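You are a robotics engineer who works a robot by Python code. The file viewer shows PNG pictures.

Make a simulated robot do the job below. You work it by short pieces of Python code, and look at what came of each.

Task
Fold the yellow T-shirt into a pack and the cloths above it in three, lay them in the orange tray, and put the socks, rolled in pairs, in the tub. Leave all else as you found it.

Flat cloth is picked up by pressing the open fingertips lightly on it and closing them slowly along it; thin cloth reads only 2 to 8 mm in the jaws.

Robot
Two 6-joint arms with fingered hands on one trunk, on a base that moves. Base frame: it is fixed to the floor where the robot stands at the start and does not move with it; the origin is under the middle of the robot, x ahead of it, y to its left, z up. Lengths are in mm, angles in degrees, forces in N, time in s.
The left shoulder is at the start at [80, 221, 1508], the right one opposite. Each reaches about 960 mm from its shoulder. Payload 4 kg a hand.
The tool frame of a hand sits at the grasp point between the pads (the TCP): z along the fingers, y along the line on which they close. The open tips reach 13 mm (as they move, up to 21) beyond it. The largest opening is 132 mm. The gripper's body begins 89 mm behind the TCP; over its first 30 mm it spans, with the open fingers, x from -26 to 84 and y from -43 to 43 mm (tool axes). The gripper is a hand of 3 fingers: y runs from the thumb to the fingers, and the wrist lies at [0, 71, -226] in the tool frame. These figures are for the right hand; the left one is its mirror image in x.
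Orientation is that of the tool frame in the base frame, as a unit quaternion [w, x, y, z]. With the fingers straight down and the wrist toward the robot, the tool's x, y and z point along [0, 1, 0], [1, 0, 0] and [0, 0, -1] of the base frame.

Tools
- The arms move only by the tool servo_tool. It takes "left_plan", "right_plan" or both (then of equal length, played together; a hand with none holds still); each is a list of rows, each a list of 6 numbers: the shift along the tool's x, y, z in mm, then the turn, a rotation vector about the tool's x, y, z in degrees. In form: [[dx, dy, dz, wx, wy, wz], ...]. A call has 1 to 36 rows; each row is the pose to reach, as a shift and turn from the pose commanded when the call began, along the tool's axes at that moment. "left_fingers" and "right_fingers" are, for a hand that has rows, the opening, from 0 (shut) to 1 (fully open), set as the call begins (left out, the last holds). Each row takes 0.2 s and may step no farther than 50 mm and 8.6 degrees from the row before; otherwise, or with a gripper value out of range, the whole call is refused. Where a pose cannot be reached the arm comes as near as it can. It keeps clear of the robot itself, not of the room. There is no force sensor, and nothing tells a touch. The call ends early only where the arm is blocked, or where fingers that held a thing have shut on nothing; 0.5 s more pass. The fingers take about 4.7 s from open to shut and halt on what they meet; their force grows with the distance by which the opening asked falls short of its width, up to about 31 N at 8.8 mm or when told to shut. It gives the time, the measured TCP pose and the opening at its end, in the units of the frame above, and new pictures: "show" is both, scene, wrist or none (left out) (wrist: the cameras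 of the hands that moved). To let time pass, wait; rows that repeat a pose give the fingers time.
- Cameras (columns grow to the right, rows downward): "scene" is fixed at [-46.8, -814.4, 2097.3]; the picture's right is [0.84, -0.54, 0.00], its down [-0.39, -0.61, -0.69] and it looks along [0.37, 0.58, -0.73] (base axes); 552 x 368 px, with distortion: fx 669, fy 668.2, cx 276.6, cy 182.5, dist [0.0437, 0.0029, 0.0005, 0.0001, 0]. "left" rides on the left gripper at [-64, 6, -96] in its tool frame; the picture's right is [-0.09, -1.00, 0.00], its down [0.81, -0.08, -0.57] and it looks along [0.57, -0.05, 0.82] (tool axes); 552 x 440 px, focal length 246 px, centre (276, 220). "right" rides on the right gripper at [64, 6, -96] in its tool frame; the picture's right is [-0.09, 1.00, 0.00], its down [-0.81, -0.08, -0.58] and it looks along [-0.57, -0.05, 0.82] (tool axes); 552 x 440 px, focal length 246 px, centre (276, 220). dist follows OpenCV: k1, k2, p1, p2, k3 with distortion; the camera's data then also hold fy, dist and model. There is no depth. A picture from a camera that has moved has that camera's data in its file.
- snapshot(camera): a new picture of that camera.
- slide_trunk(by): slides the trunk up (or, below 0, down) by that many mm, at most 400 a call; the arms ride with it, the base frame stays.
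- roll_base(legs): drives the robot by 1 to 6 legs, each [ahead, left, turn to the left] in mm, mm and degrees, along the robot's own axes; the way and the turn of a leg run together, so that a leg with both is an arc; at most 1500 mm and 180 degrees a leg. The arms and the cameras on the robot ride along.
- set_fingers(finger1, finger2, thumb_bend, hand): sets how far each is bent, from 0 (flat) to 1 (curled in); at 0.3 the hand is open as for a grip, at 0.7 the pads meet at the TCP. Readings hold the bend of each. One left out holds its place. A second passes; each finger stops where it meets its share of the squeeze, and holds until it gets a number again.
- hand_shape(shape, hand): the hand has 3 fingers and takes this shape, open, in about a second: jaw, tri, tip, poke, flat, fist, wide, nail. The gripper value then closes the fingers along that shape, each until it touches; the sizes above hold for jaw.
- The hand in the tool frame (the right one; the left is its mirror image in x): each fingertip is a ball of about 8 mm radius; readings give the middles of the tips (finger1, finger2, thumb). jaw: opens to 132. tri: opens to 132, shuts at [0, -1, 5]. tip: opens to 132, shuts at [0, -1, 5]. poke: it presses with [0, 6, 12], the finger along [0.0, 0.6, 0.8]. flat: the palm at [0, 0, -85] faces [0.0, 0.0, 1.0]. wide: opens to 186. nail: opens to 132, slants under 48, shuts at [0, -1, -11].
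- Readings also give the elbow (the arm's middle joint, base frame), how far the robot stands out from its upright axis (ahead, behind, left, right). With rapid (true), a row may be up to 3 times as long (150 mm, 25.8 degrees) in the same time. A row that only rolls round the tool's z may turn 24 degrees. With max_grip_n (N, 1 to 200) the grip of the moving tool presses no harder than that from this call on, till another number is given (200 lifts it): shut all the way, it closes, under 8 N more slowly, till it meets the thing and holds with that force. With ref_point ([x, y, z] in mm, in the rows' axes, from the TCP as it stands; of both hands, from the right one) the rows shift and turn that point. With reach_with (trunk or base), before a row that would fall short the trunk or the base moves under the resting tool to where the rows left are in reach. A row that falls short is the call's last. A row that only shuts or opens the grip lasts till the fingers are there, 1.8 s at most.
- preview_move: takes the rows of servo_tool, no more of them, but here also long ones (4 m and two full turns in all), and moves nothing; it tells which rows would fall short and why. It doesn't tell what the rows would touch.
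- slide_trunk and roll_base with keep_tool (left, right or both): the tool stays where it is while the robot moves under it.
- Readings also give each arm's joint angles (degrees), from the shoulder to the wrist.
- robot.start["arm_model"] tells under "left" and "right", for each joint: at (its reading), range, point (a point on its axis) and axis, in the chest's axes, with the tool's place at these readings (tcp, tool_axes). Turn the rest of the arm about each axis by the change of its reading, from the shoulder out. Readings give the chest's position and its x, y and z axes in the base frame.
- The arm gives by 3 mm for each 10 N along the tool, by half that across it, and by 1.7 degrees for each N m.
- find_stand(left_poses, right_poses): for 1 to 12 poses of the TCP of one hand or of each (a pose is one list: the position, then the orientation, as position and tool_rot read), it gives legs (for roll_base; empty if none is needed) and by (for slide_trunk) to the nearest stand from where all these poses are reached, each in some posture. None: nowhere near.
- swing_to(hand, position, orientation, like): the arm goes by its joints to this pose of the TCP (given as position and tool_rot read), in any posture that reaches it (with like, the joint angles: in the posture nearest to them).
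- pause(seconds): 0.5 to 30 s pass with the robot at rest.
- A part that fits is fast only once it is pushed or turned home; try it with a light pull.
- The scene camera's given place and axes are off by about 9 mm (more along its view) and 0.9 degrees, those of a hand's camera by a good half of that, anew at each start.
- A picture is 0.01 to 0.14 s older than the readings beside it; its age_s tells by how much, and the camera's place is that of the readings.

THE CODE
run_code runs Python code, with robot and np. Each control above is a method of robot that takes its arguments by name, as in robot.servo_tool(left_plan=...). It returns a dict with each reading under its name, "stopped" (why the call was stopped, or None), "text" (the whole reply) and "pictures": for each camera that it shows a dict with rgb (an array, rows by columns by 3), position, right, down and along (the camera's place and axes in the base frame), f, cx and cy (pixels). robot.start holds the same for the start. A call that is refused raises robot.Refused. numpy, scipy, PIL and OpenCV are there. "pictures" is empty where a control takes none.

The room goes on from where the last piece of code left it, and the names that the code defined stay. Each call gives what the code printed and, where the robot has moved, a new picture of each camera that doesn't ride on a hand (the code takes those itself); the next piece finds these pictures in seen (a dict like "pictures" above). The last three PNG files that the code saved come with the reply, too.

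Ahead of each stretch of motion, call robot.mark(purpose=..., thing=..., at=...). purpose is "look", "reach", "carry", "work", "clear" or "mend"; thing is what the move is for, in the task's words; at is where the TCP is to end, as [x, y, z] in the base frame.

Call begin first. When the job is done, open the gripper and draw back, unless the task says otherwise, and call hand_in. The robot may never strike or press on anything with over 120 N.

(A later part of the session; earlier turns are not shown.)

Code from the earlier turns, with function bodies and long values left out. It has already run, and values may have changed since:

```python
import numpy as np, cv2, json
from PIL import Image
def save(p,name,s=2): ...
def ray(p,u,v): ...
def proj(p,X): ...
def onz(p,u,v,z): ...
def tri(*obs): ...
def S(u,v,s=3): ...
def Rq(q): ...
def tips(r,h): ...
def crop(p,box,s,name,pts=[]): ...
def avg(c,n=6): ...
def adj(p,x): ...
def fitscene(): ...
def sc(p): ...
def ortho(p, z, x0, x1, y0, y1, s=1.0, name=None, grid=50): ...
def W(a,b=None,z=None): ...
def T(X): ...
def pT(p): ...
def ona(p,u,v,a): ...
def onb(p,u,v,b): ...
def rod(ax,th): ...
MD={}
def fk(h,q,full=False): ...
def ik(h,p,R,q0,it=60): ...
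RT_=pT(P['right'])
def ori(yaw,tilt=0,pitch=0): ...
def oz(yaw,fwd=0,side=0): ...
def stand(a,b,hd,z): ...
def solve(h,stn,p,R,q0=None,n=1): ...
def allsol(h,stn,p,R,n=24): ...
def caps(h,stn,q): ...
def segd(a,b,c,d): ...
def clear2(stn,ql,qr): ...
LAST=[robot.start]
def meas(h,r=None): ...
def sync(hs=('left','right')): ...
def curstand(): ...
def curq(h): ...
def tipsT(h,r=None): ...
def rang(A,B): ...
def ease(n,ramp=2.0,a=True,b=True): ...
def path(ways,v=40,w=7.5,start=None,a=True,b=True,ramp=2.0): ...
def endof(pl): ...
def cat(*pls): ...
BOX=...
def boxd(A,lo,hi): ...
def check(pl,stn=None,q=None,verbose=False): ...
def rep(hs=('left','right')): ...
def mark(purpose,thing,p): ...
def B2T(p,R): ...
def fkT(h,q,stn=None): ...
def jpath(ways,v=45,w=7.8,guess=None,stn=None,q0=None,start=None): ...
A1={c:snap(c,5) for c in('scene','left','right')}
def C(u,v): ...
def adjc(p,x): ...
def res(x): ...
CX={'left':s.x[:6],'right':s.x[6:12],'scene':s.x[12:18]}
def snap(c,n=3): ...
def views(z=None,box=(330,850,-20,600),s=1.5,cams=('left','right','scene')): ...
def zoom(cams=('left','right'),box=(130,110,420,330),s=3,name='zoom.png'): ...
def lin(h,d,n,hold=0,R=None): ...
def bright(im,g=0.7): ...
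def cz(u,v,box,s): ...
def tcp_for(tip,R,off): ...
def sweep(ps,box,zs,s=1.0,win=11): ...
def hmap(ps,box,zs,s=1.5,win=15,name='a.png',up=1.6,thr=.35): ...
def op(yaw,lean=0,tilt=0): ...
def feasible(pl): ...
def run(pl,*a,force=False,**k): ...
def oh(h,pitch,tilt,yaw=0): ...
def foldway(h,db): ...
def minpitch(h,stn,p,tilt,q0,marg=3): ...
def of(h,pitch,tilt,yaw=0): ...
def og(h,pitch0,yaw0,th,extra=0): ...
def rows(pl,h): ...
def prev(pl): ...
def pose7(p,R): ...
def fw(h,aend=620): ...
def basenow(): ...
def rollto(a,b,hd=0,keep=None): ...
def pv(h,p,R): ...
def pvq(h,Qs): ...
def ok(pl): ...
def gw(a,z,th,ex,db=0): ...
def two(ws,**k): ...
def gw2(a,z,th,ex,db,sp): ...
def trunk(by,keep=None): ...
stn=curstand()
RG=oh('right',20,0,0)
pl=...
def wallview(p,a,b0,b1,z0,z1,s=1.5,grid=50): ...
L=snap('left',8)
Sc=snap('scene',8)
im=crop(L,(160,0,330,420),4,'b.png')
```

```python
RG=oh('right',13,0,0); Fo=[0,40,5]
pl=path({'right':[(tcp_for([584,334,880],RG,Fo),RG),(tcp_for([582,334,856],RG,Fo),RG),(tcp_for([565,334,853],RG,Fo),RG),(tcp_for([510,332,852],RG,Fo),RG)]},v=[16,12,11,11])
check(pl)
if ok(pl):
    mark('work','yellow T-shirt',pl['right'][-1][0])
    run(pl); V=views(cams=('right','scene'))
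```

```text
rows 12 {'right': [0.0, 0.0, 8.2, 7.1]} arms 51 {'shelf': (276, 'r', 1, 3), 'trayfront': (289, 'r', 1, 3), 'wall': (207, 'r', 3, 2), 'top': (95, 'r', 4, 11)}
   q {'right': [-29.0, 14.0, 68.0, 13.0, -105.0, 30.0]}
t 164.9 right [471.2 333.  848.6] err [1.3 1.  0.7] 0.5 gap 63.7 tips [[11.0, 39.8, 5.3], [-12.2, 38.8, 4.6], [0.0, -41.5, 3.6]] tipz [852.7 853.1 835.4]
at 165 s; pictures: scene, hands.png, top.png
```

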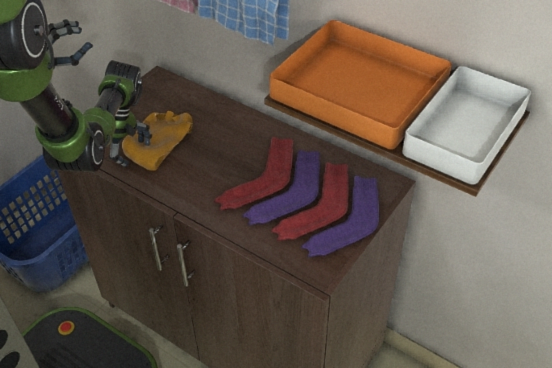

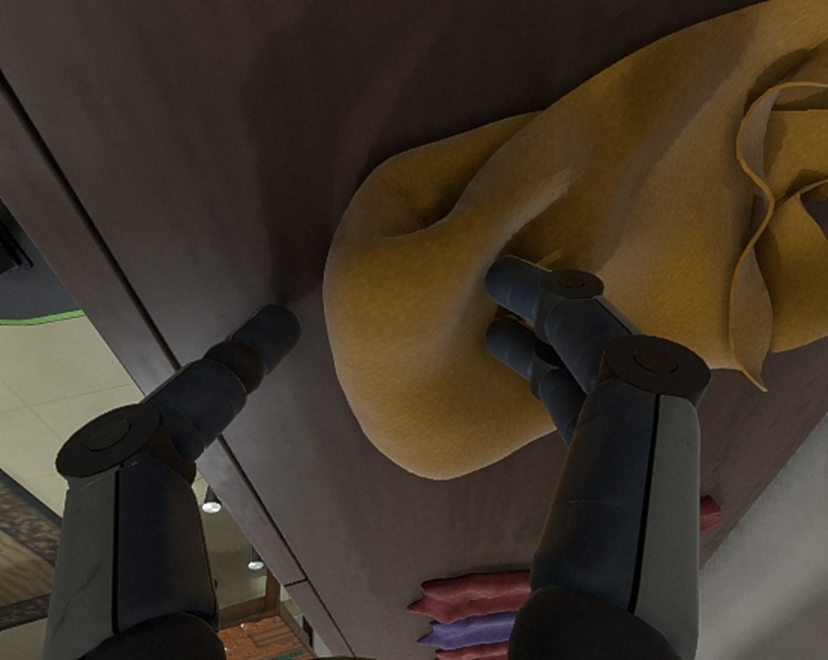

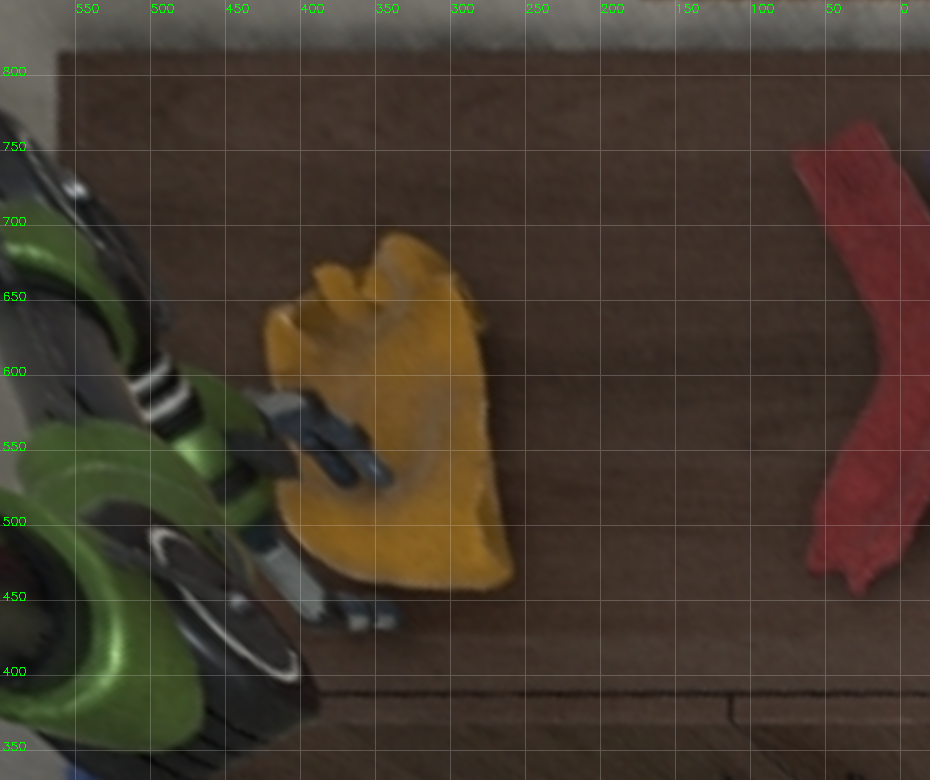

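```python
print('bundle',[onz(RT_,*S(*q,2),15)[:2] for q in[(400,325),(505,257),(430,340),(470,240)]])
print('leg',onz(adjc(A1['left'],CX['left']),*C(337,524),0),'base left',onz(adjc(A1['left'],CX['left']),*C(376,520),250),'front',onz(adjc(A1['right'],CX['right']),*C(1200,412),250))
BOX['rail']=([690,10,1169],[750,765,1336])
def clothway(h,b,tilt,tilt2):
    return [([640,b,1130],oh(h,128,tilt)),([700,b,1191],oh(h,130,tilt)),([610,b,1222],oh(h,118,tilt)),([570,b,1325],oh(h,92,tilt)),([560,b,1460],oh(h,68,tilt2)),([565,b,1610],oh(h,62,tilt2))]
def simway(stn,wr,wl,q0):
    st0={'right':wr[0],'left':wl[0]}; q={h:solve(h,stn,*st0[h],q0[h]) for h in st0}; print('start',{h:(q[h][0].round().tolist(),round(q[h][1])) for h in q})
    pl=path({'right':wr[1:],'left':wl[1:]},v=30,start=st0); return check(pl,stn,{h:q[h][0] for h in q})
for zc in(1527,1585):
    print('== trunk',zc)
    simway(stand(8,0,0,zc),clothway('right',52,0,15),clothway('left',238,28,20),{'right':[-30,0,90,-90,-30,90],'left':[10,-20,110,90,-40,-90]})
    simway(stand(8,240,0,zc),clothway('right',290,0,15),clothway('left',480,28,20),{'right':[-30,0,90,-90,-30,90],'left':[10,-20,110,90,-40,-90]})
    simway(stand(8,340,0,zc),clothway('right',540,10,15),clothway('left',725,20,20),{'right':[-30,0,90,-90,-30,90],'left':[10,-20,110,90,-40,-90]})
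    def trayway(h,b): return [([a,b,z],oh(h,p,20)) for a,z,p in[(600,1610,62),(790,1540,55),(795,1480,52),(690,1380,48),(795,1280,42),(700,1178,40)]]
    simway(stand(8,-150,0,zc),trayway('right',-305),trayway('left',-115),{'right':[0,20,90,0,-90,0],'left':[0,20,90,0,-90,0]})
```

```text
bundle [array([ -45.1, -506. ]), array([ 194.5, -496. ]), array([ -13.8, -557.6]), array([ 157.1, -443.3])]
leg [-154.8  654.9    0. ] base left [ -4.7 527.5 250. ] front [250.7 275.4 250. ]
== trunk 1527
start {'right': ([-39.0, 11.0, 65.0, -104.0, -41.0, 109.0], 0), 'left': ([19.0, 1.0, 80.0, 92.0, -40.0, -114.0], 0)}
rows 21 {'right': [232.3, 56.7, 0.0, 14.5], 'left': [167.6, 42.7, 0.0, 15.1]} arms 71 {'shelf': (52, 'r', 4, 3), 'trayfront': (61, 'r', 4, 4), 'wall': (106, 'l', 5, 2), 'top': (163, 'r', 3, 0), 'rail': (-30, 'l', 5, 2)}
   q {'right': [-46.0, 73.0, 124.0, -50.0, -115.0, -18.0], 'left': [26.0, 73.0, 119.0, 92.0, -115.0, 53.0]}
start {'right': ([-39.0, 11.0, 65.0, -104.0, -40.0, 109.0], 0), 'left': ([19.0, 1.0, 80.0, 92.0, -41.0, -114.0], 0)}
rows 21 {'right': [232.6, 56.8, 0.0, 14.5], 'left': [167.4, 42.6, 0.0, 15.0]} arms 75 {'shelf': (265, 'r', 1, 2), 'trayfront': (279, 'r', 1, 2), 'wall': (106, 'l', 5, 2), 'top': (163, 'r', 3, 0), 'rail': (-30, 'l', 5, 2)}
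   q {'right': [-46.0, 74.0, 124.0, -51.0, -115.0, -18.0], 'left': [26.0, 73.0, 119.0, 92.0, -115.0, 53.0]}
start {'right': ([-49.0, 27.0, 41.0, -110.0, -44.0, 113.0], 0), 'left': ([35.0, 9.0, 69.0, 95.0, -50.0, -115.0], 0)}
rows 21 {'right': [143.1, 35.1, 0.0, 15.8], 'left': [163.4, 40.1, 0.0, 13.3]} arms 70 {'shelf': (381, 'r', 1, 3), 'trayfront': (388, 'r', 1, 3), 'wall': (107, 'l', 5, 2), 'top': (167, 'r', 3, 0), 'rail': (-29, 'l', 5, 2)}
   q {'right': [-50.0, 73.0, 100.0, -16.0, -115.0, 22.0], 'left': [44.0, 72.0, 110.0, 85.0, -115.0, 25.0]}
start {'right': ([11.0, 73.0, 119.0, 76.0, -115.0, 51.0], 180), 'left': ([-7.0, 74.0, 120.0, 59.0, -115.0, 51.0], 197)}
rows 25 {'right': [179.5, 45.2, 0.0, 14.1], 'left': [193.9, 48.8, 0.0, 14.8]} arms 89 {'shelf': (14, 'l', 5, 24), 'trayfront': (50, 'l', 4, 24), 'wall': (-33, 'r', 5, 9), 'top': (350, 'r', 1, 24), 'rail': (27, 'l', 4, 22)}
   q {'right': [1.0, 31.0, 93.0, 19.0, -115.0, -4.0], 'left': [-11.0, 33.0, 90.0, 18.0, -115.0, 8.0]}
== trunk 1585
start {'right': ([-39.0, 17.0, 46.0, -117.0, -45.0, 128.0], 0), 'left': ([19.0, 4.0, 66.0, 105.0, -42.0, -131.0], 0)}
rows 21 {'right': [231.5, 56.2, 0.0, 16.6], 'left': [168.8, 42.6, 0.0, 14.1]} arms 71 {'shelf': (52, 'r', 4, 4), 'trayfront': (61, 'r', 4, 4), 'wall': (106, 'l', 5, 2), 'top': (167, 'r', 3, 0), 'rail': (-30, 'l', 5, 2)}
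   q {'right': [-43.0, 63.0, 133.0, -39.0, -115.0, -8.0], 'left': [26.0, 63.0, 127.0, 87.0, -115.0, 47.0]}
start {'right': ([-39.0, 17.0, 46.0, -117.0, -45.0, 128.0], 0), 'left': ([20.0, 4.0, 66.0, 105.0, -42.0, -131.0], 0)}
rows 21 {'right': [232.0, 56.3, 0.0, 16.6], 'left': [168.6, 42.6, 0.0, 14.0]} arms 75 {'shelf': (262, 'r', 1, 2), 'trayfront': (274, 'r', 1, 2), 'wall': (106, 'l', 5, 2), 'top': (167, 'r', 3, 0), 'rail': (-30, 'l', 5, 2)}
   q {'right': [-43.0, 63.0, 133.0, -39.0, -115.0, -9.0], 'left': [26.0, 63.0, 127.0, 87.0, -115.0, 47.0]}
start {'right': ([-49.0, 39.0, 10.0, -127.0, -53.0, 138.0], 19), 'left': ([35.0, 13.0, 52.0, 105.0, -53.0, -130.0], 0)}
rows 21 {'right': [127.1, 31.2, 0.0, 20.5], 'left': [163.0, 39.8, 0.0, 13.0]} arms 70 {'shelf': (398, 'r', 1, 4), 'trayfront': (400, 'r', 1, 3), 'wall': (107, 'l', 5, 2), 'top': (189, 'r', 3, 0), 'rail': (-29, 'l', 5, 2)}
   q {'right': [-49.0, 65.0, 105.0, -14.0, -115.0, 24.0], 'left': [44.0, 63.0, 116.0, 80.0, -115.0, 20.0]}
start {'right': ([11.0, 63.0, 126.0, 70.0, -115.0, 45.0], 179), 'left': ([-8.0, 64.0, 128.0, 51.0, -115.0, 44.0], 195)}
rows 25 {'right': [177.6, 44.3, 0.0, 14.0], 'left': [189.2, 47.1, 0.0, 13.2]} arms 89 {'shelf': (4, 'l', 5, 24), 'trayfront': (39, 'l', 4, 24), 'wall': (-28, 'r', 5, 8), 'top': (396, 'l', 4, 24), 'rail': (27, 'l', 4, 22)}
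   q {'right': [1.0, 28.0, 88.0, 17.0, -115.0, -7.0], 'left': [-11.0, 29.0, 85.0, 17.0, -112.0, 5.0]}
at 165 s; pictures: none, as the robot has not moved
```

```python
import inspect
print({h:MD[h]['rng'].tolist() for h in MD})
print(robot.start['arm_model'])
V=views()
Image.fromarray(V['scene']['rgb']).resize((1380,920),Image.LANCZOS).save('scene.png')
print(LAST[0]['text'])
```

```text
{'left': [[-107.0, 107.0], [-66.0, 124.0], [2.0, 147.0], [-164.0, 164.0], [-115.0, 115.0], [-172.0, 172.0]], 'right': [[-107.0, 107.0], [-66.0, 124.0], [2.0, 147.0], [-164.0, 164.0], [-115.0, 115.0], [-172.0, 172.0]]}
{'left': {'at': [17.2, 15.02, 0.0, 90.21, -13.47, -114.74, -18.47], 'range': [[-107.0, 107.0], [-66.0, 124.0], [0.0, 0.0], [2.0, 147.0], [-164.0, 164.0], [-115.0, 115.0], [-172.0, 172.0]], 'point': [[75.9, 220.3, 104.0], [76.1, 220.3, 0.4], [104.3, 229.0, -108.2], [204.9, 260.0, -351.6], [315.3, 294.2, -359.2], [529.5, 360.5, -297.5], [513.8, 371.1, -364.9]], 'axis': [[-0.0026, -0.0004, 1.0], [0.2957, -0.9553, 0.0004], [0.0, 0.0, 0.0], [0.2957, -0.9553, 0.0004], [-0.9211, -0.2852, -0.2651], [0.3466, -0.9108, -0.2242], [0.2242, -0.1517, 0.9627]], 'slides': [False, False, False, False, False, False, False], 'tcp': [569.1, 400.5, -527.2], 'tool_axes': [[-0.0402, 0.9855, 0.1646], [0.89, -0.0396, 0.4542], [0.4541, 0.1648, -0.8756]]}, 'right': {'at': [0.0, 17.27, 0.0, 56.42, 0.08, -113.72, -0.03], 'range': [[-107.0, 107.0], [-66.0, 124.0], [0.0, 0.0], [2.0, 147.0], [-164.0, 164.0], [-115.0, 115.0], [-172.0, 172.0]], 'point': [[75.9, -221.4, 103.9], [76.1, -221.4, 0.3], [109.8, -221.3, -107.1], [224.6, -221.2, -346.2], [319.1, -221.2, -413.1], [542.5, -221.2, -477.9], [497.6, -221.1, -531.6]], 'axis': [[0.0026, 0.0004, -1.0], [0.0, -1.0, -0.0004], [0.0, 0.0, 0.0], [0.0, -1.0, -0.0004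], [0.9605, 0.0001, -0.2784], [-0.0004, -1.0, -0.0016], [-0.6413, 0.0015, -0.7673]], 'slides': [False, False, False, False, False, False, False], 'tcp': [472.2, -220.8, -703.6], 'tool_axes': [[0.0, 1.0, 0.002], [1.0, 0.0, 0.002], [0.002, 0.002, -1.0]]}}
time: 164.9
left_position: [270.6, 631.4, 1140.6]
left_tool_rot: [0.556, 0.486, 0.362, 0.569]
left_finger_gap: 49.0
left_shape: jaw
left_bend: [0.55, 0.55, 0.55]
left_fingertips: [[-12.6, 32.5, 5.0], [12.2, 32.1, 5.0], [-0.8, -33.7, 2.8]]
left_joint angles: [9.7, -27.6, 0.0, 119.1, 50.4, -42.0, -67.1]
left_elbow: [-253.0, 463.0, 1178.0]
right_position: [299.1, 493.4, 848.6]
right_tool_rot: [0.064, 0.544, 0.83, 0.098]
right_finger_gap: 63.7
right_shape: jaw
right_bend: [0.51, 0.5, 0.51]
right_fingertips: [[11.0, 39.8, 5.3], [-12.2, 38.8, 4.6], [0.0, -41.5, 3.6]]
right_joint angles: [-29.8, 13.1, 0.0, 68.8, 13.2, -104.9, 30.4]
right_elbow: [113.0, 232.0, 1171.0]
right joints allow a turn about the tool's z of: [140.0, -210.0]
trunk travel left (down, up): [-780.0, 60.0]
robot x, y, heading: [-125.2, 307.4, 23.2]
stands out: [540.0, 290.0, 320.0, 320.0]
chest position: [-120.1, 306.9, 1527.3]
chest axes: [[0.918, 0.3967, -0.0012], [-0.3967, 0.918, -0.0005], [0.0009, 0.0009, 1.0]]
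at 165 s; pictures: hands.png, top.png, scene.png
```

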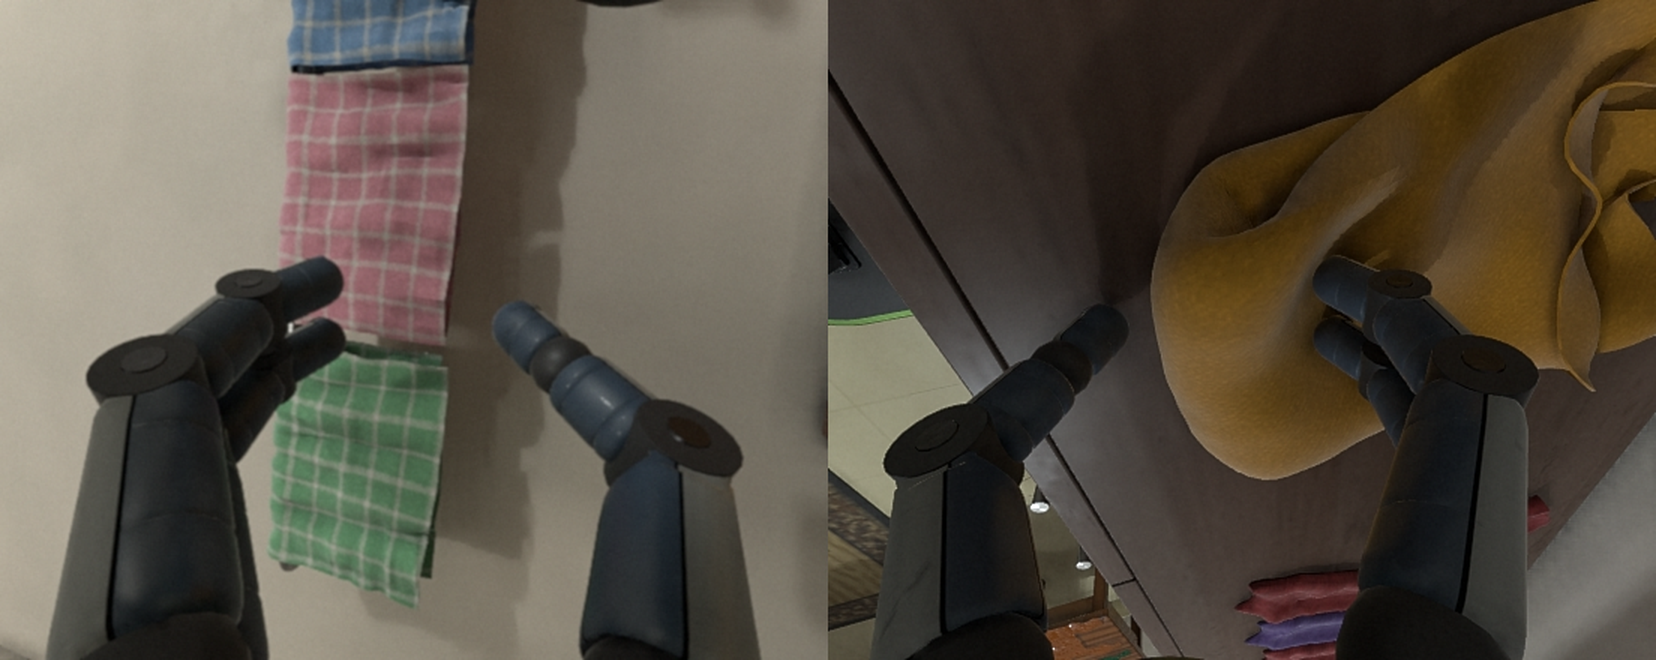

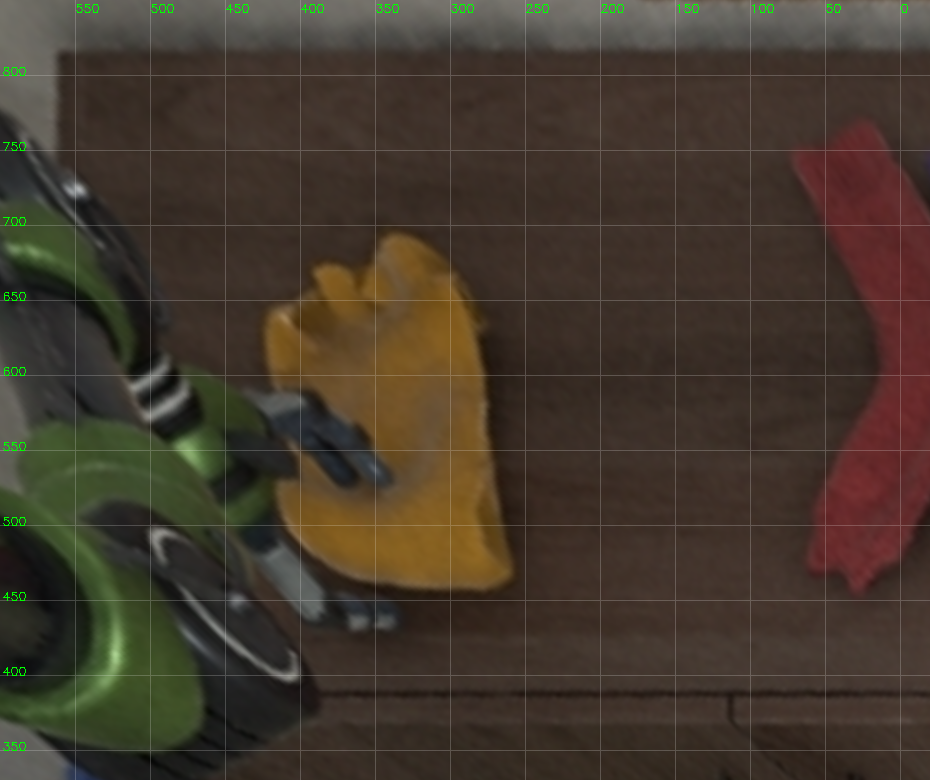

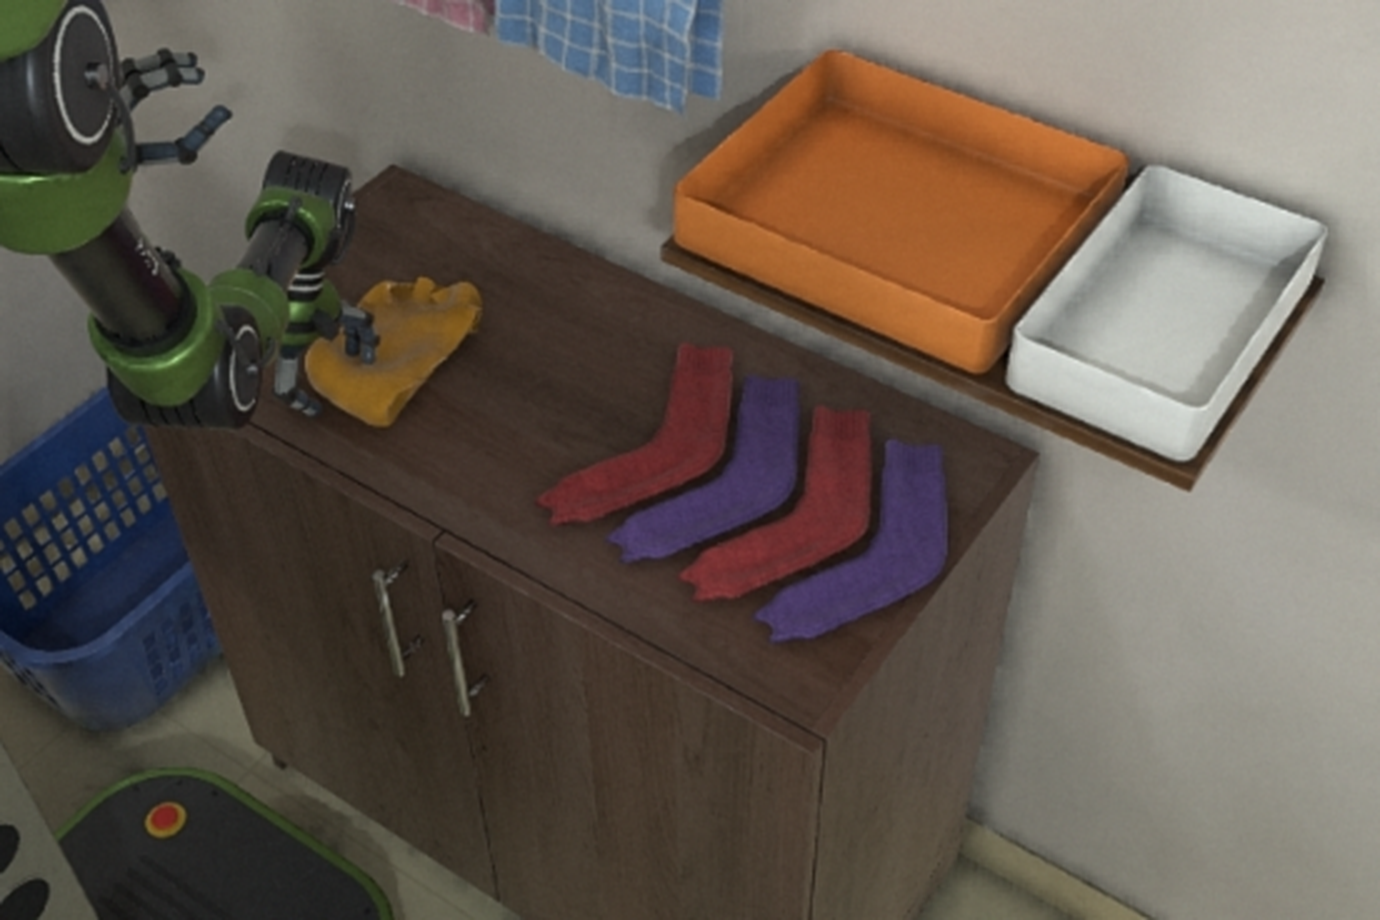

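```python
SEED={'right':[-30,0,90,-90,-30,90],'left':[10,-20,110,90,-40,-90]}
def prange(h,stn,p,tilt,yaw=0,marg=4):
    okp=[]; 
    seeds=[[0,20,90,0,-60,0],SEED[h],[0,40,100,0,-60,0]]
    q=None
    for pit in range(20,151,10):
        good=False
        for s in ([q] if q is not None else [])+seeds:
            qq,e,ea=solve(h,stn,p,oh(h,pit,tilt,yaw),s); m=MD[h]['rng']
            if e<1 and ea<1 and np.minimum(qq-m[:,0],m[:,1]-qq).min()>marg: good=True; q=qq; break
        if good: okp.append(pit)
    return (okp[0],okp[-1]) if okp else None
import time
t0=time.time()
stn=stand(0,0,0,1585)
for z in (1680,1620,1560,1480,1400,1330,1250,1180):
    print(z,[ (a,prange('right',stn,[a,-95,z],25)) for a in (500,560,620,700,780)])
print(time.time()-t0)
```

```text
1680 [(500, None), (560, (150, 150)), (620, (110, 150)), (700, (110, 150)), (780, (100, 150))]
1620 [(500, None), (560, (140, 150)), (620, (110, 150)), (700, (100, 150)), (780, (90, 150))]
1560 [(500, (150, 150)), (560, (130, 150)), (620, (100, 150)), (700, (100, 150)), (780, (90, 150))]
1480 [(500, (140, 150)), (560, (120, 150)), (620, (90, 150)), (700, (90, 150)), (780, (80, 150))]
1400 [(500, (120, 150)), (560, (90, 150)), (620, (80, 150)), (700, (80, 150)), (780, (70, 150))]
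1330 [(500, (100, 150)), (560, (80, 150)), (620, (70, 150)), (700, (70, 150)), (780, (60, 150))]
1250 [(500, (70, 150)), (560, (70, 150)), (620, (60, 150)), (700, (60, 150)), (780, (50, 150))]
1180 [(500, (60, 150)), (560, (60, 150)), (620, (50, 150)), (700, (50, 150)), (780, (30, 130))]
7.258922576904297
at 165 s; pictures: none, as the robot has not moved
```

```python
for a0,tilt in ((-130,25),(0,45),(-130,45)):
    stn=stand(a0,0,0,1585); print(a0,tilt)
    for z in (1620,1560,1480,1400,1330,1250,1180):
        print(z,[ (a,prange('right',stn,[a,-95,z],tilt)) for a in (500,560,620,700,780)])
stn=stand(0,0,0,1585)
for p,pit in (([620,-95,1560],100),([780,-95,1480],80),([700,-95,1180],50),([700,-95,1191],130)):
    print(p,pit,solve('right',stn,p,oh('right',pit,25),[0,20,90,0,-60,0]))
```

```text
-130 25
1620 [(500, (110, 150)), (560, (100, 150)), (620, (100, 150)), (700, (80, 150)), (780, (60, 150))]
1560 [(500, (100, 150)), (560, (100, 150)), (620, (90, 150)), (700, (80, 150)), (780, (60, 150))]
1480 [(500, (90, 150)), (560, (90, 150)), (620, (80, 150)), (700, (70, 150)), (780, (60, 150))]
1400 [(500, (80, 150)), (560, (80, 150)), (620, (70, 150)), (700, (60, 150)), (780, (60, 140))]
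1330 [(500, (70, 150)), (560, (70, 150)), (620, (60, 150)), (700, (50, 140)), (780, (60, 130))]
1250 [(500, (60, 150)), (560, (60, 150)), (620, (50, 150)), (700, (40, 130)), (780, (60, 110))]
1180 [(500, (50, 150)), (560, (50, 150)), (620, (40, 130)), (700, (40, 120)), (780, (70, 90))]
0 45
1620 [(500, None), (560, (110, 150)), (620, (110, 150)), (700, (100, 150)), (780, (90, 150))]
1560 [(500, (150, 150)), (560, (110, 150)), (620, (100, 150)), (700, (100, 150)), (780, (90, 150))]
1480 [(500, (140, 150)), (560, (100, 150)), (620, (90, 150)), (700, (90, 150)), (780, (80, 150))]
1400 [(500, (110, 150)), (560, (90, 150)), (620, (80, 150)), (700, (80, 150)), (780, (70, 150))]
1330 [(500, (80, 150)), (560, (80, 150)), (620, (80, 150)), (700, (70, 150)), (780, (60, 150))]
1250 [(500, (70, 150)), (560, (70, 150)), (620, (70, 150)), (700, (60, 150)), (780, (40, 140))]
1180 [(500, (60, 150)), (560, (60, 150)), (620, (60, 150)), (700, (50, 140)), (780, (40, 130))]
-130 45
1620 [(500, (110, 150)), (560, (100, 150)), (620, (90, 150)), (700, (80, 150)), (780, (80, 150))]
1560 [(500, (100, 150)), (560, (100, 150)), (620, (90, 150)), (700, (80, 150)), (780, (70, 150))]
1480 [(500, (90, 150)), (560, (90, 150)), (620, (80, 150)), (700, (70, 150)), (780, (70, 140))]
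1400 [(500, (80, 150)), (560, (80, 150)), (620, (70, 150)), (700, (60, 150)), (780, (70, 130))]
1330 [(500, (80, 150)), (560, (70, 150)), (620, (60, 150)), (700, (40, 150)), (780, (70, 120))]
1250 [(500, (70, 150)), (560, (60, 150)), (620, (50, 150)), (700, (50, 130)), (780, None)]
1180 [(500, (60, 150)), (560, (50, 140)), (620, (30, 140)), (700, (60, 120)), (780, None)]
[620, -95, 1560] 100 (array([  -5.4,   27.9,  137.6,   15. , -107. ,   -9.2]), np.float64(0.0011189891322899445), np.float64(7.529566911913602e-05))
[780, -95, 1480] 80 (array([  -3.5,   42.2,  100.9,   17.3, -104.5,   -9.3]), np.float64(0.026783751559559154), np.float64(0.0019197404672399699))
[700, -95, 1180] 50 (array([  -3.5,   23.8,   90.6,   19.1, -105.4,   -7.8]), np.float64(0.024527860676411883), np.float64(0.0019194310284733403))
[700, -95, 1191] 130 (array([  -4.2,    8.8,   69.3,  120.9,  -17.2, -138.6]), np.float64(0.0030914452500027446), np.float64(0.0012783571120734188))
at 165 s; pictures: none, as the robot has not moved
```

```python
L0=snap('left',6)
print(L0['position'])
wallview(L0,700,200,800,1100,1400,2.5)
```

```text
[ 386.7  461.5 1111.5]
at 165 s; pictures: none, as the robot has not moved
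```

```python
im=wallview(L0,700,220,800,1110,1380,2.6); Image.fromarray(bright(im,0.85)).save('w.png')
crop(L0,(160,200,330,420),5,'c.png')
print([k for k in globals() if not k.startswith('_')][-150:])
```

```text
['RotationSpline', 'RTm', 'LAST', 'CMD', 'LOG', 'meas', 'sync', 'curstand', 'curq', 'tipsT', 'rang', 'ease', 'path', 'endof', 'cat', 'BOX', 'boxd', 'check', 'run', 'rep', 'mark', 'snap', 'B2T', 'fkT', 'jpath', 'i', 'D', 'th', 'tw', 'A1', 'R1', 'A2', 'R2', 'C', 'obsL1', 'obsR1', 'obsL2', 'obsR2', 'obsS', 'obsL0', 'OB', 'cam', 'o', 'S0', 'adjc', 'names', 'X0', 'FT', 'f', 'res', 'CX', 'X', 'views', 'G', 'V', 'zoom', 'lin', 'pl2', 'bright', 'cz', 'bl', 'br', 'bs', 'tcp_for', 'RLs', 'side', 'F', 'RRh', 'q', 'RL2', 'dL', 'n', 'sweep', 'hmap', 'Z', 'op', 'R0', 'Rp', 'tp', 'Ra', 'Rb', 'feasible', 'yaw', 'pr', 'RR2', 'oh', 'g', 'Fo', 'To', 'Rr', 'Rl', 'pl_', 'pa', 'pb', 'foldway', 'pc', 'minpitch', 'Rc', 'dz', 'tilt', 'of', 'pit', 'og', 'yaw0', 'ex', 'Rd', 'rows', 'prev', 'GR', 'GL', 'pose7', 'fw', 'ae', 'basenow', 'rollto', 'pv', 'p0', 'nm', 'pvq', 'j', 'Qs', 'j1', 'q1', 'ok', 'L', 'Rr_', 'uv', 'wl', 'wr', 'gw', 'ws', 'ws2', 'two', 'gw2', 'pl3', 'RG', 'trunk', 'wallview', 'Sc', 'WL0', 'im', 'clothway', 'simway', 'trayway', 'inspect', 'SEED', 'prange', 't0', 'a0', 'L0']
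at 165 s; pictures: w.png, c.png
```

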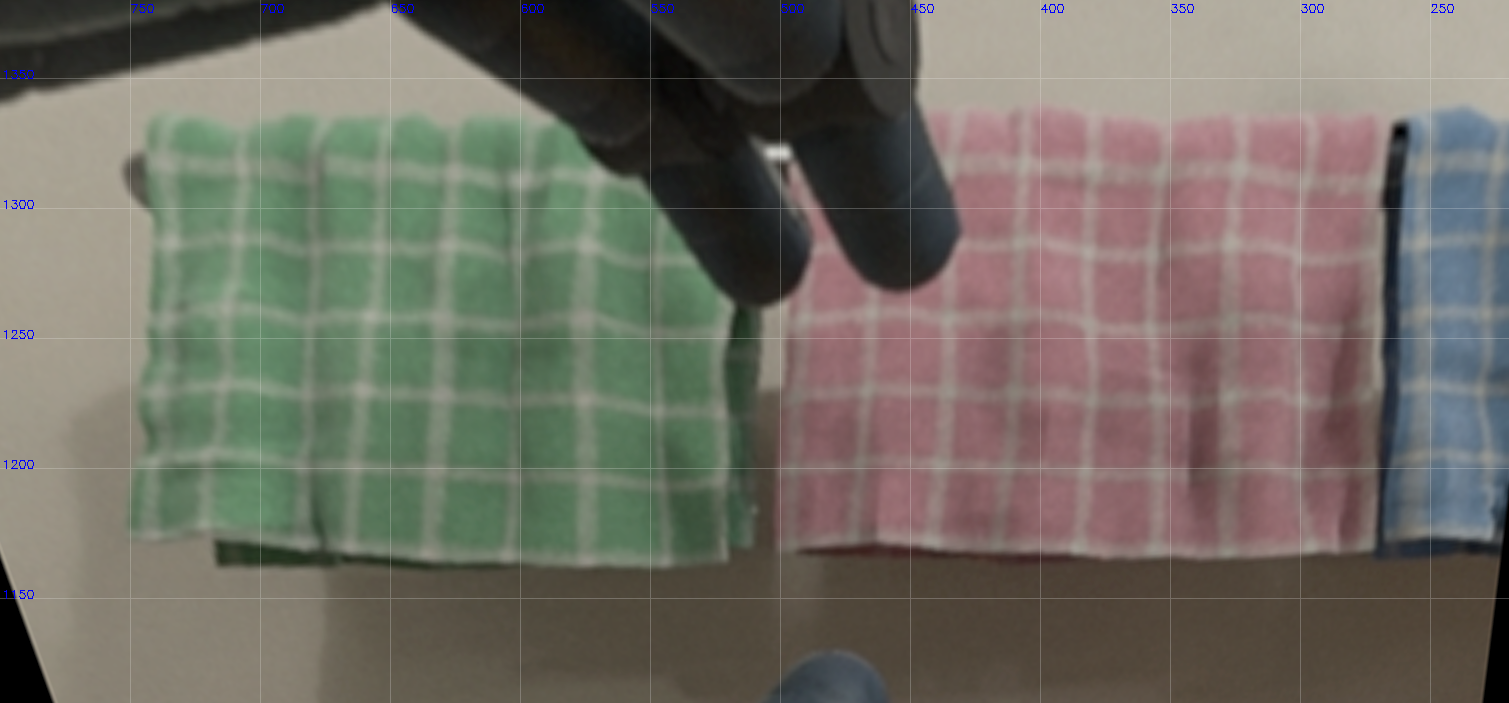

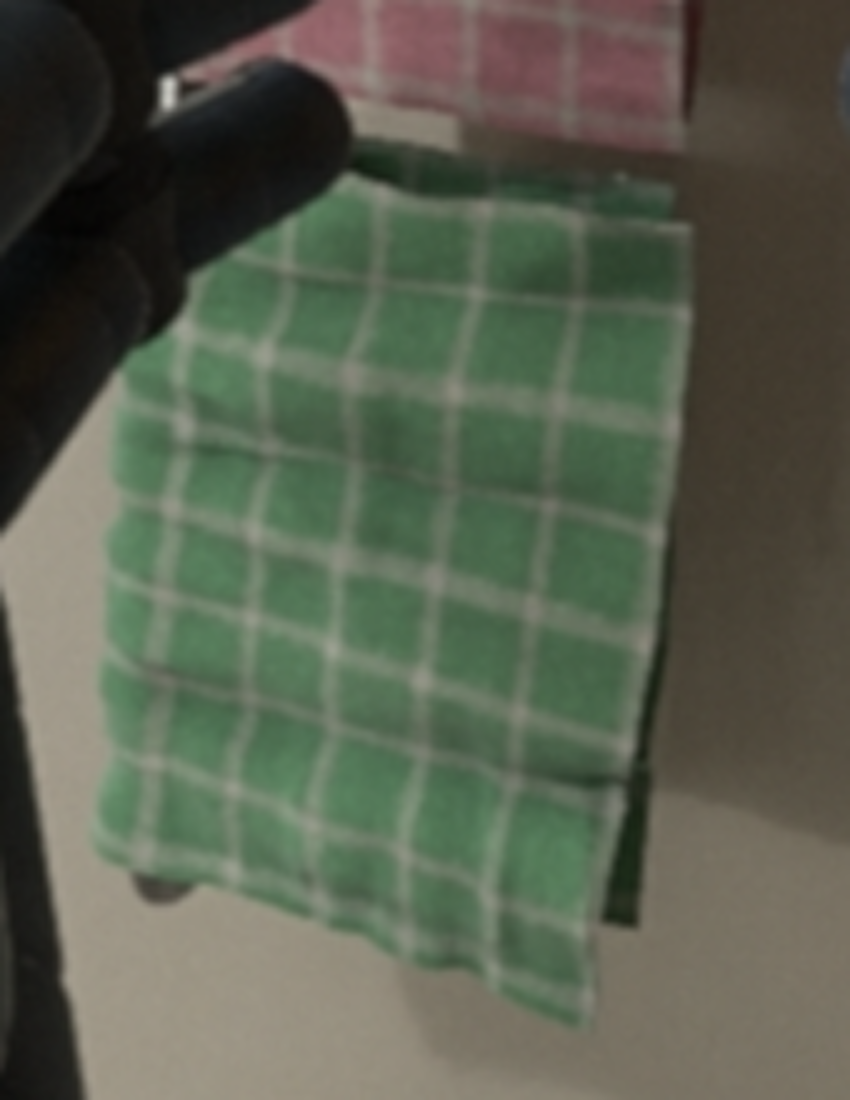

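```python
BOX['trayleft']=([555,-60,1150],[822,-53,1211]); BOX['trayright']=([555,-382,1150],[822,-357,1212])
def clothway(h,b,tilt):
    return [([625,b,1125],oh(h,126,tilt)),([705,b,1191],oh(h,128,tilt)),([630,b,1225],oh(h,120,tilt)),([590,b,1330],oh(h,106,tilt)),([600,b,1460],oh(h,104,tilt)),([625,b,1590],oh(h,106,tilt))]
def trayway(h,b,tilt):
    return [([625,b,1590],oh(h,106,tilt)),([740,b,1540],oh(h,92,tilt)),([770,b,1480],oh(h,84,tilt)),([660,b,1380],oh(h,78,tilt)),([775,b,1270],oh(h,60,tilt)),([700,b,1180],oh(h,52,tilt))]
for tr,tl in ((0,18),(8,18),(15,15)):
    print('tilts',tr,tl)
    simway(stand(8,332,0,1585),clothway('right',542,tr),clothway('left',725,tl),SEED)
    simway(stand(8,-150,0,1585),trayway('right',-302,tr),trayway('left',-118,tl),{'right':[0,25,130,0,-100,0],'left':[0,25,130,0,-100,0]})
```

```text
tilts 0 18
start {'right': ([-54.0, 40.0, 10.0, -114.0, -59.0, 136.0], 34), 'left': ([37.0, 10.0, 57.0, 102.0, -52.0, -126.0], 0)}
rows 20 {'right': [803.6, 138.8, 0.0, 77.5], 'left': [0.0, 0.0, 14.0, 13.2]} arms 55 {'shelf': (423, 'r', 1, 2), 'trayfront': (423, 'r', 1, 3), 'wall': (100, 'l', 5, 3), 'top': (199, 'r', 3, 0), 'rail': (-36, 'l', 5, 3), 'trayleft': (423, 'r', 1, 3), 'trayright': (671, 'r', 0, 2)}
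   q {'right': [-61.0, 124.0, 2.0, -110.0, -77.0, 172.0], 'left': [38.0, 33.0, 125.0, 47.0, -101.0, -22.0]}
start {'right': ([-13.0, 27.0, 141.0, -12.0, -102.0, 3.0], 0), 'left': ([-21.0, 29.0, 137.0, -5.0, -101.0, -4.0], 0)}
rows 22 {'right': [0.0, 0.0, 7.6, 8.9], 'left': [0.0, 0.0, 10.6, 9.1]} arms 48 {'shelf': (4, 'l', 5, 21), 'trayfront': (16, 'r', 4, 21), 'wall': (33, 'l', 5, 16), 'top': (377, 'r', 1, 12), 'rail': (42, 'l', 4, 17), 'trayleft': (-2, 'l', 4, 21), 'trayright': (19, 'r', 5, 21)}
   q {'right': [-8.0, 20.0, 98.0, -2.0, -106.0, 8.0], 'left': [-14.0, 23.0, 93.0, 11.0, -102.0, 4.0]}
tilts 8 18
start {'right': ([-52.0, 39.0, 10.0, -121.0, -54.0, 136.0], 18), 'left': ([37.0, 10.0, 57.0, 102.0, -52.0, -126.0], 0)}
rows 20 {'right': [27.8, 2.7, 7.8, 35.1], 'left': [0.0, 0.0, 14.0, 13.2]} arms 60 {'shelf': (402, 'r', 1, 5), 'trayfront': (405, 'r', 1, 5), 'wall': (100, 'l', 5, 3), 'top': (190, 'r', 3, 0), 'rail': (-36, 'l', 5, 3), 'trayleft': (405, 'r', 1, 5), 'trayright': (639, 'r', 0, 7)}
   q {'right': [-53.0, 42.0, 104.0, -41.0, -89.0, 21.0], 'left': [38.0, 33.0, 125.0, 47.0, -101.0, -22.0]}
start {'right': ([-7.0, 27.0, 142.0, -0.0, -103.0, -2.0], 0), 'left': ([-21.0, 29.0, 137.0, -5.0, -101.0, -4.0], 0)}
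rows 22 {'right': [0.0, 0.0, 7.9, 9.0], 'left': [0.0, 0.0, 10.6, 9.1]} arms 61 {'shelf': (4, 'l', 5, 21), 'trayfront': (16, 'r', 4, 21), 'wall': (33, 'l', 5, 16), 'top': (376, 'r', 1, 11), 'rail': (42, 'l', 4, 17), 'trayleft': (-2, 'l', 4, 21), 'trayright': (10, 'r', 4, 21)}
   q {'right': [-4.0, 20.0, 98.0, 5.0, -106.0, 1.0], 'left': [-14.0, 23.0, 93.0, 11.0, -102.0, 4.0]}
tilts 15 15
start {'right': ([-49.0, 38.0, 11.0, -128.0, -49.0, 135.0], 4), 'left': ([36.0, 9.0, 58.0, 104.0, -49.0, -125.0], 0)}
rows 20 {'right': [859.0, 150.5, 0.0, 73.4], 'left': [0.0, 0.0, 14.5, 13.4]} arms 68 {'shelf': (384, 'r', 1, 2), 'trayfront': (387, 'r', 1, 2), 'wall': (97, 'r', 5, 3), 'top': (184, 'r', 3, 0), 'rail': (-36, 'r', 5, 3), 'trayleft': (388, 'r', 1, 2), 'trayright': (645, 'r', 0, 2)}
   q {'right': [-64.0, 124.0, 2.0, -86.0, -101.0, 172.0], 'left': [37.0, 33.0, 127.0, 44.0, -101.0, -20.0]}
start {'right': ([-2.0, 27.0, 141.0, 10.0, -103.0, -7.0], 0), 'left': ([-23.0, 29.0, 136.0, -9.0, -100.0, -2.0], 0)}
rows 22 {'right': [0.0, 0.0, 7.8, 9.1], 'left': [0.0, 0.0, 10.5, 9.1]} arms 68 {'shelf': (4, 'l', 5, 21), 'trayfront': (17, 'r', 4, 21), 'wall': (34, 'l', 5, 17), 'top': (377, 'r', 1, 11), 'rail': (50, 'l', 4, 17), 'trayleft': (2, 'l', 4, 21), 'trayright': (-1, 'r', 4, 21)}
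   q {'right': [-1.0, 20.0, 97.0, 12.0, -106.0, -5.0], 'left': [-15.0, 23.0, 93.0, 8.0, -102.0, 7.0]}
at 165 s; pictures: none, as the robot has not moved
```

```python
def clothway(h,b,tilt,dz=-58):
    return [([620,b,1128],oh(h,124,tilt)),([705,b,1191],oh(h,127,tilt)),([630,b,1225],oh(h,120,tilt)),([590,b,1330],oh(h,110,tilt)),([600,b,1440],oh(h,106,tilt)),([625,b,1590+dz],oh(h,106,tilt))]
for zc in (1527,1490):
  for tr,tl in ((10,15),(14,15)):
    print(zc,'tilts',tr,tl)
    simway(stand(8,332,0,zc),clothway('right',542,tr,zc-1585),clothway('left',725,tl,zc-1585),SEED)
pl=path({'right':[([471,333,900],oh('right',20,0)),([490,400,990],oh('right',65,5)),([560,500,1085],oh('right',108,12)),([615,542,1128],oh('right',124,12))],
         'left':[([503,490,1140],oh('left',109,29)),([530,580,1135],oh('left',114,24)),([580,680,1130],oh('left',121,18)),([615,725,1128],oh('left',124,15))]},v=45)
check(pl,verbose=True); print(ok(pl))
```

```text
1527 tilts 10 15
start {'right': ([-52.0, 24.0, 49.0, -99.0, -44.0, 102.0], 0), 'left': ([36.0, 3.0, 78.0, 89.0, -47.0, -104.0], 0)}
rows 19 {'right': [0.0, 0.0, 26.1, 14.9], 'left': [0.0, 0.0, 14.5, 9.9]} arms 58 {'shelf': (379, 'r', 1, 4), 'trayfront': (386, 'r', 1, 3), 'wall': (101, 'l', 5, 3), 'top': (176, 'r', 3, 0), 'rail': (-35, 'l', 5, 3), 'trayleft': (386, 'r', 1, 3), 'trayright': (628, 'r', 0, 5)}
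   q {'right': [-52.0, 42.0, 105.0, -39.0, -89.0, 19.0], 'left': [37.0, 33.0, 127.0, 44.0, -101.0, -20.0]}
1527 tilts 14 15
start {'right': ([-50.0, 21.0, 53.0, -98.0, -40.0, 98.0], 0), 'left': ([36.0, 3.0, 78.0, 89.0, -47.0, -104.0], 0)}
rows 19 {'right': [0.0, 0.0, 26.4, 15.6], 'left': [0.0, 0.0, 14.5, 9.9]} arms 65 {'shelf': (371, 'r', 1, 3), 'trayfront': (379, 'r', 1, 3), 'wall': (101, 'r', 5, 3), 'top': (177, 'r', 3, 0), 'rail': (-35, 'r', 5, 3), 'trayleft': (379, 'r', 1, 3), 'trayright': (623, 'r', 0, 5)}
   q {'right': [-50.0, 41.0, 107.0, -35.0, -89.0, 15.0], 'left': [37.0, 33.0, 127.0, 44.0, -101.0, -20.0]}
1490 tilts 10 15
start {'right': ([-52.0, 21.0, 60.0, -90.0, -44.0, 91.0], 0), 'left': ([36.0, 2.0, 86.0, 83.0, -48.0, -95.0], 0)}
rows 17 {'right': [0.0, 0.0, 26.1, 12.8], 'left': [0.0, 0.0, 14.5, 10.1]} arms 58 {'shelf': (373, 'r', 1, 3), 'trayfront': (384, 'r', 1, 3), 'wall': (101, 'l', 5, 3), 'top': (175, 'r', 3, 0), 'rail': (-35, 'l', 5, 3), 'trayleft': (384, 'r', 1, 3), 'trayright': (622, 'r', 0, 3)}
   q {'right': [-52.0, 42.0, 105.0, -39.0, -89.0, 19.0], 'left': [37.0, 33.0, 127.0, 44.0, -101.0, -20.0]}
1490 tilts 14 15
start {'right': ([-50.0, 19.0, 63.0, -89.0, -39.0, 86.0], 0), 'left': ([36.0, 2.0, 86.0, 83.0, -48.0, -95.0], 0)}
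rows 17 {'right': [0.0, 0.0, 26.4, 13.1], 'left': [0.0, 0.0, 14.5, 10.1]} arms 65 {'shelf': (367, 'r', 1, 3), 'trayfront': (379, 'r', 1, 3), 'wall': (101, 'l', 5, 3), 'top': (176, 'r', 3, 0), 'rail': (-35, 'l', 5, 3), 'trayleft': (379, 'r', 1, 3), 'trayright': (617, 'r', 0, 3)}
   q {'right': [-50.0, 41.0, 107.0, -35.0, -89.0, 15.0], 'left': [37.0, 33.0, 127.0, 44.0, -101.0, -20.0]}
0 right [ -30.1   11.6   74.    12.6 -107.    31.3] 0
0 left [ 11.1 -26.9 118.1  51.8 -42.4 -68.9] 0
1 right [ -31.5    8.    84.4   10.6 -108.9   33.4] 0
1 left [ 14.2 -26.3 117.2  54.6 -43.8 -72.1] 0
2 right [ -33.8    4.8   91.3    7.6 -106.6   34.9] 0
2 left [ 17.3 -25.5 116.1  57.3 -45.2 -75.2] 0
3 right [ -36.6    2.    96.1    4.  -102.4   36.4] 0
3 left [ 20.  -24.5 114.8  59.6 -46.4 -77.7] 0
4 right [-39.9  -0.3  99.1  -0.1 -96.8  38.3] 0
4 left [ 22.4 -23.4 113.3  61.7 -47.4 -80. ] 0
5 right [-43.4  -2.1 100.5  -4.7 -90.3  40.7] 0
5 left [ 24.6 -22.1 111.8  63.6 -48.3 -82. ] 0
6 right [-46.8  -3.4 100.7 -10.  -83.8  43.5] 0
6 left [ 26.7 -20.8 110.   65.5 -49.  -84. ] 0
7 right [-50.   -4.  100.2 -15.9 -77.7  46.7] 0
7 left [ 28.7 -19.2 108.1  67.4 -49.7 -85.8] 0
8 right [-52.5  -4.1  98.9 -22.1 -72.3  49.8] 0
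8 left [ 30.5 -17.5 105.9  69.4 -50.2 -87.7] 0
9 right [-54.3  -3.4  96.6 -28.7 -66.7  52.7] 0
9 left [ 32.1 -15.7 103.5  71.5 -50.6 -89.6] 0
10 right [-55.4  -2.   93.2 -35.9 -61.1  55.8] 0
10 left [ 33.5 -13.6 100.8  73.7 -50.7 -91.6] 0
11 right [-55.9   0.1  88.9 -43.8 -55.6  59.6] 0
11 left [ 34.7 -11.3  97.8  76.1 -50.7 -93.6] 0
12 right [-55.9   3.1  83.5 -53.1 -50.6  64.9] 0
12 left [ 35.8  -8.8  94.4  78.5 -50.5 -95.7] 0
13 right [-55.4   6.9  76.8 -64.1 -46.7  72.4] 0
13 left [ 36.7  -6.1  90.6  81.1 -50.2 -97.9] 0
14 right [-54.4  12.1  68.3 -77.1 -43.9  82.4] 0
14 left [  37.3   -2.9   86.1   84.   -49.6 -100.3] 0
15 right [-52.8  18.3  58.1 -90.7 -42.6  93.6] 0
15 left [  37.6    0.5   81.4   87.   -48.9 -102.8] 0
16 right [-52.   21.7  52.4 -97.6 -42.8  99.6] 0
16 left [  37.6    2.2   79.    88.5  -48.6 -104.1] 0
rows 17 {'right': [0.0, 0.0, 6.1, 13.5], 'left': [0.0, 0.0, 28.9, 4.8]} arms 53 {'shelf': (312, 'r', 1, 0), 'trayfront': (325, 'r', 3, 0), 'wall': (191, 'r', 5, 16), 'top': (114, 'r', 4, 0), 'rail': (69, 'l', 5, 16), 'trayleft': (325, 'r', 3, 0), 'trayright': (573, 'r', 1, 0)}
   q {'right': [-52.0, 22.0, 52.0, -98.0, -43.0, 100.0], 'left': [38.0, 2.0, 79.0, 89.0, -49.0, -104.0]}
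PREVIEW left hand would fall short: row 3, 4, 5, 6, 7, 8, 9, 10, 11, 12, 13, 14, 15 (row 3: the arm would meet the robot's body; short by 13.0 mm and 1.0 degrees; another posture of the arm reaches the last pose; with reach_with the robot looks for a place from which the rows are in reach)
right hand would fall short: row 14 (row 14: the arm would meet the other arm; short by 29.0 mm and 7.0 degrees; the last pose is in reach with the trunk moved by 50.0 mm; with reach_with the robot looks for a place f
False
at 165 s; pictures: scene
```

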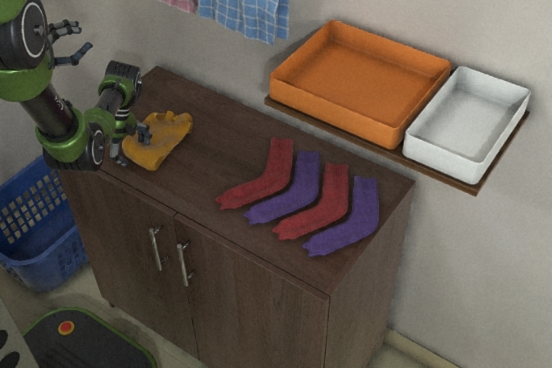

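```python
pl=path({'right':[([471,333,900],oh('right',20,0)),([495,400,990],oh('right',65,5)),([565,495,1085],oh('right',108,12)),([612,540,1128],oh('right',124,12))],
         'left':[([545,490,1140],oh('left',109,29)),([590,590,1135],oh('left',114,24)),([605,685,1130],oh('left',121,18)),([612,725,1128],oh('left',124,15))]},v=45)
check(pl)
if ok(pl):
    mark('reach','green cloth',[612,540,1128])
    run(pl,fl=0.42,fr=0.42)
    V=views(cams=('left','right'))
```

```text
rows 17 {'right': [0.0, 0.0, 6.1, 13.4], 'left': [0.0, 0.0, 30.5, 4.5]} arms 56 {'shelf': (312, 'r', 1, 0), 'trayfront': (325, 'r', 3, 0), 'wall': (194, 'r', 5, 16), 'top': (114, 'r', 4, 0), 'rail': (71, 'l', 5, 16), 'trayleft': (325, 'r', 3, 0), 'trayright': (574, 'r', 1, 0)}
   q {'right': [-52.0, 21.0, 53.0, -97.0, -43.0, 99.0], 'left': [38.0, 2.0, 79.0, 88.0, -49.0, -104.0]}
t 169.9 right [ 613.   539.8 1127.6] err [ 1.  -0.2 -0.4] 0.3 gap 56.0 tips [[12.0, 35.1, 4.8], [-11.5, 35.8, 4.7], [0.2, -36.9, 3.1]] tipz [1157.9 1161.2 1098.8]
t 169.9 left [ 612.2  725.6 1128.1] err [0.2 0.6 0.1] 0.2 gap 54.4 tips [[-12.2, 34.6, 5.0], [12.2, 34.9, 5.2], [0.1, -35.9, 3.7]] tipz [1157.7 1161.6 1100.4]
at 170 s; pictures: scene, hands.png
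```

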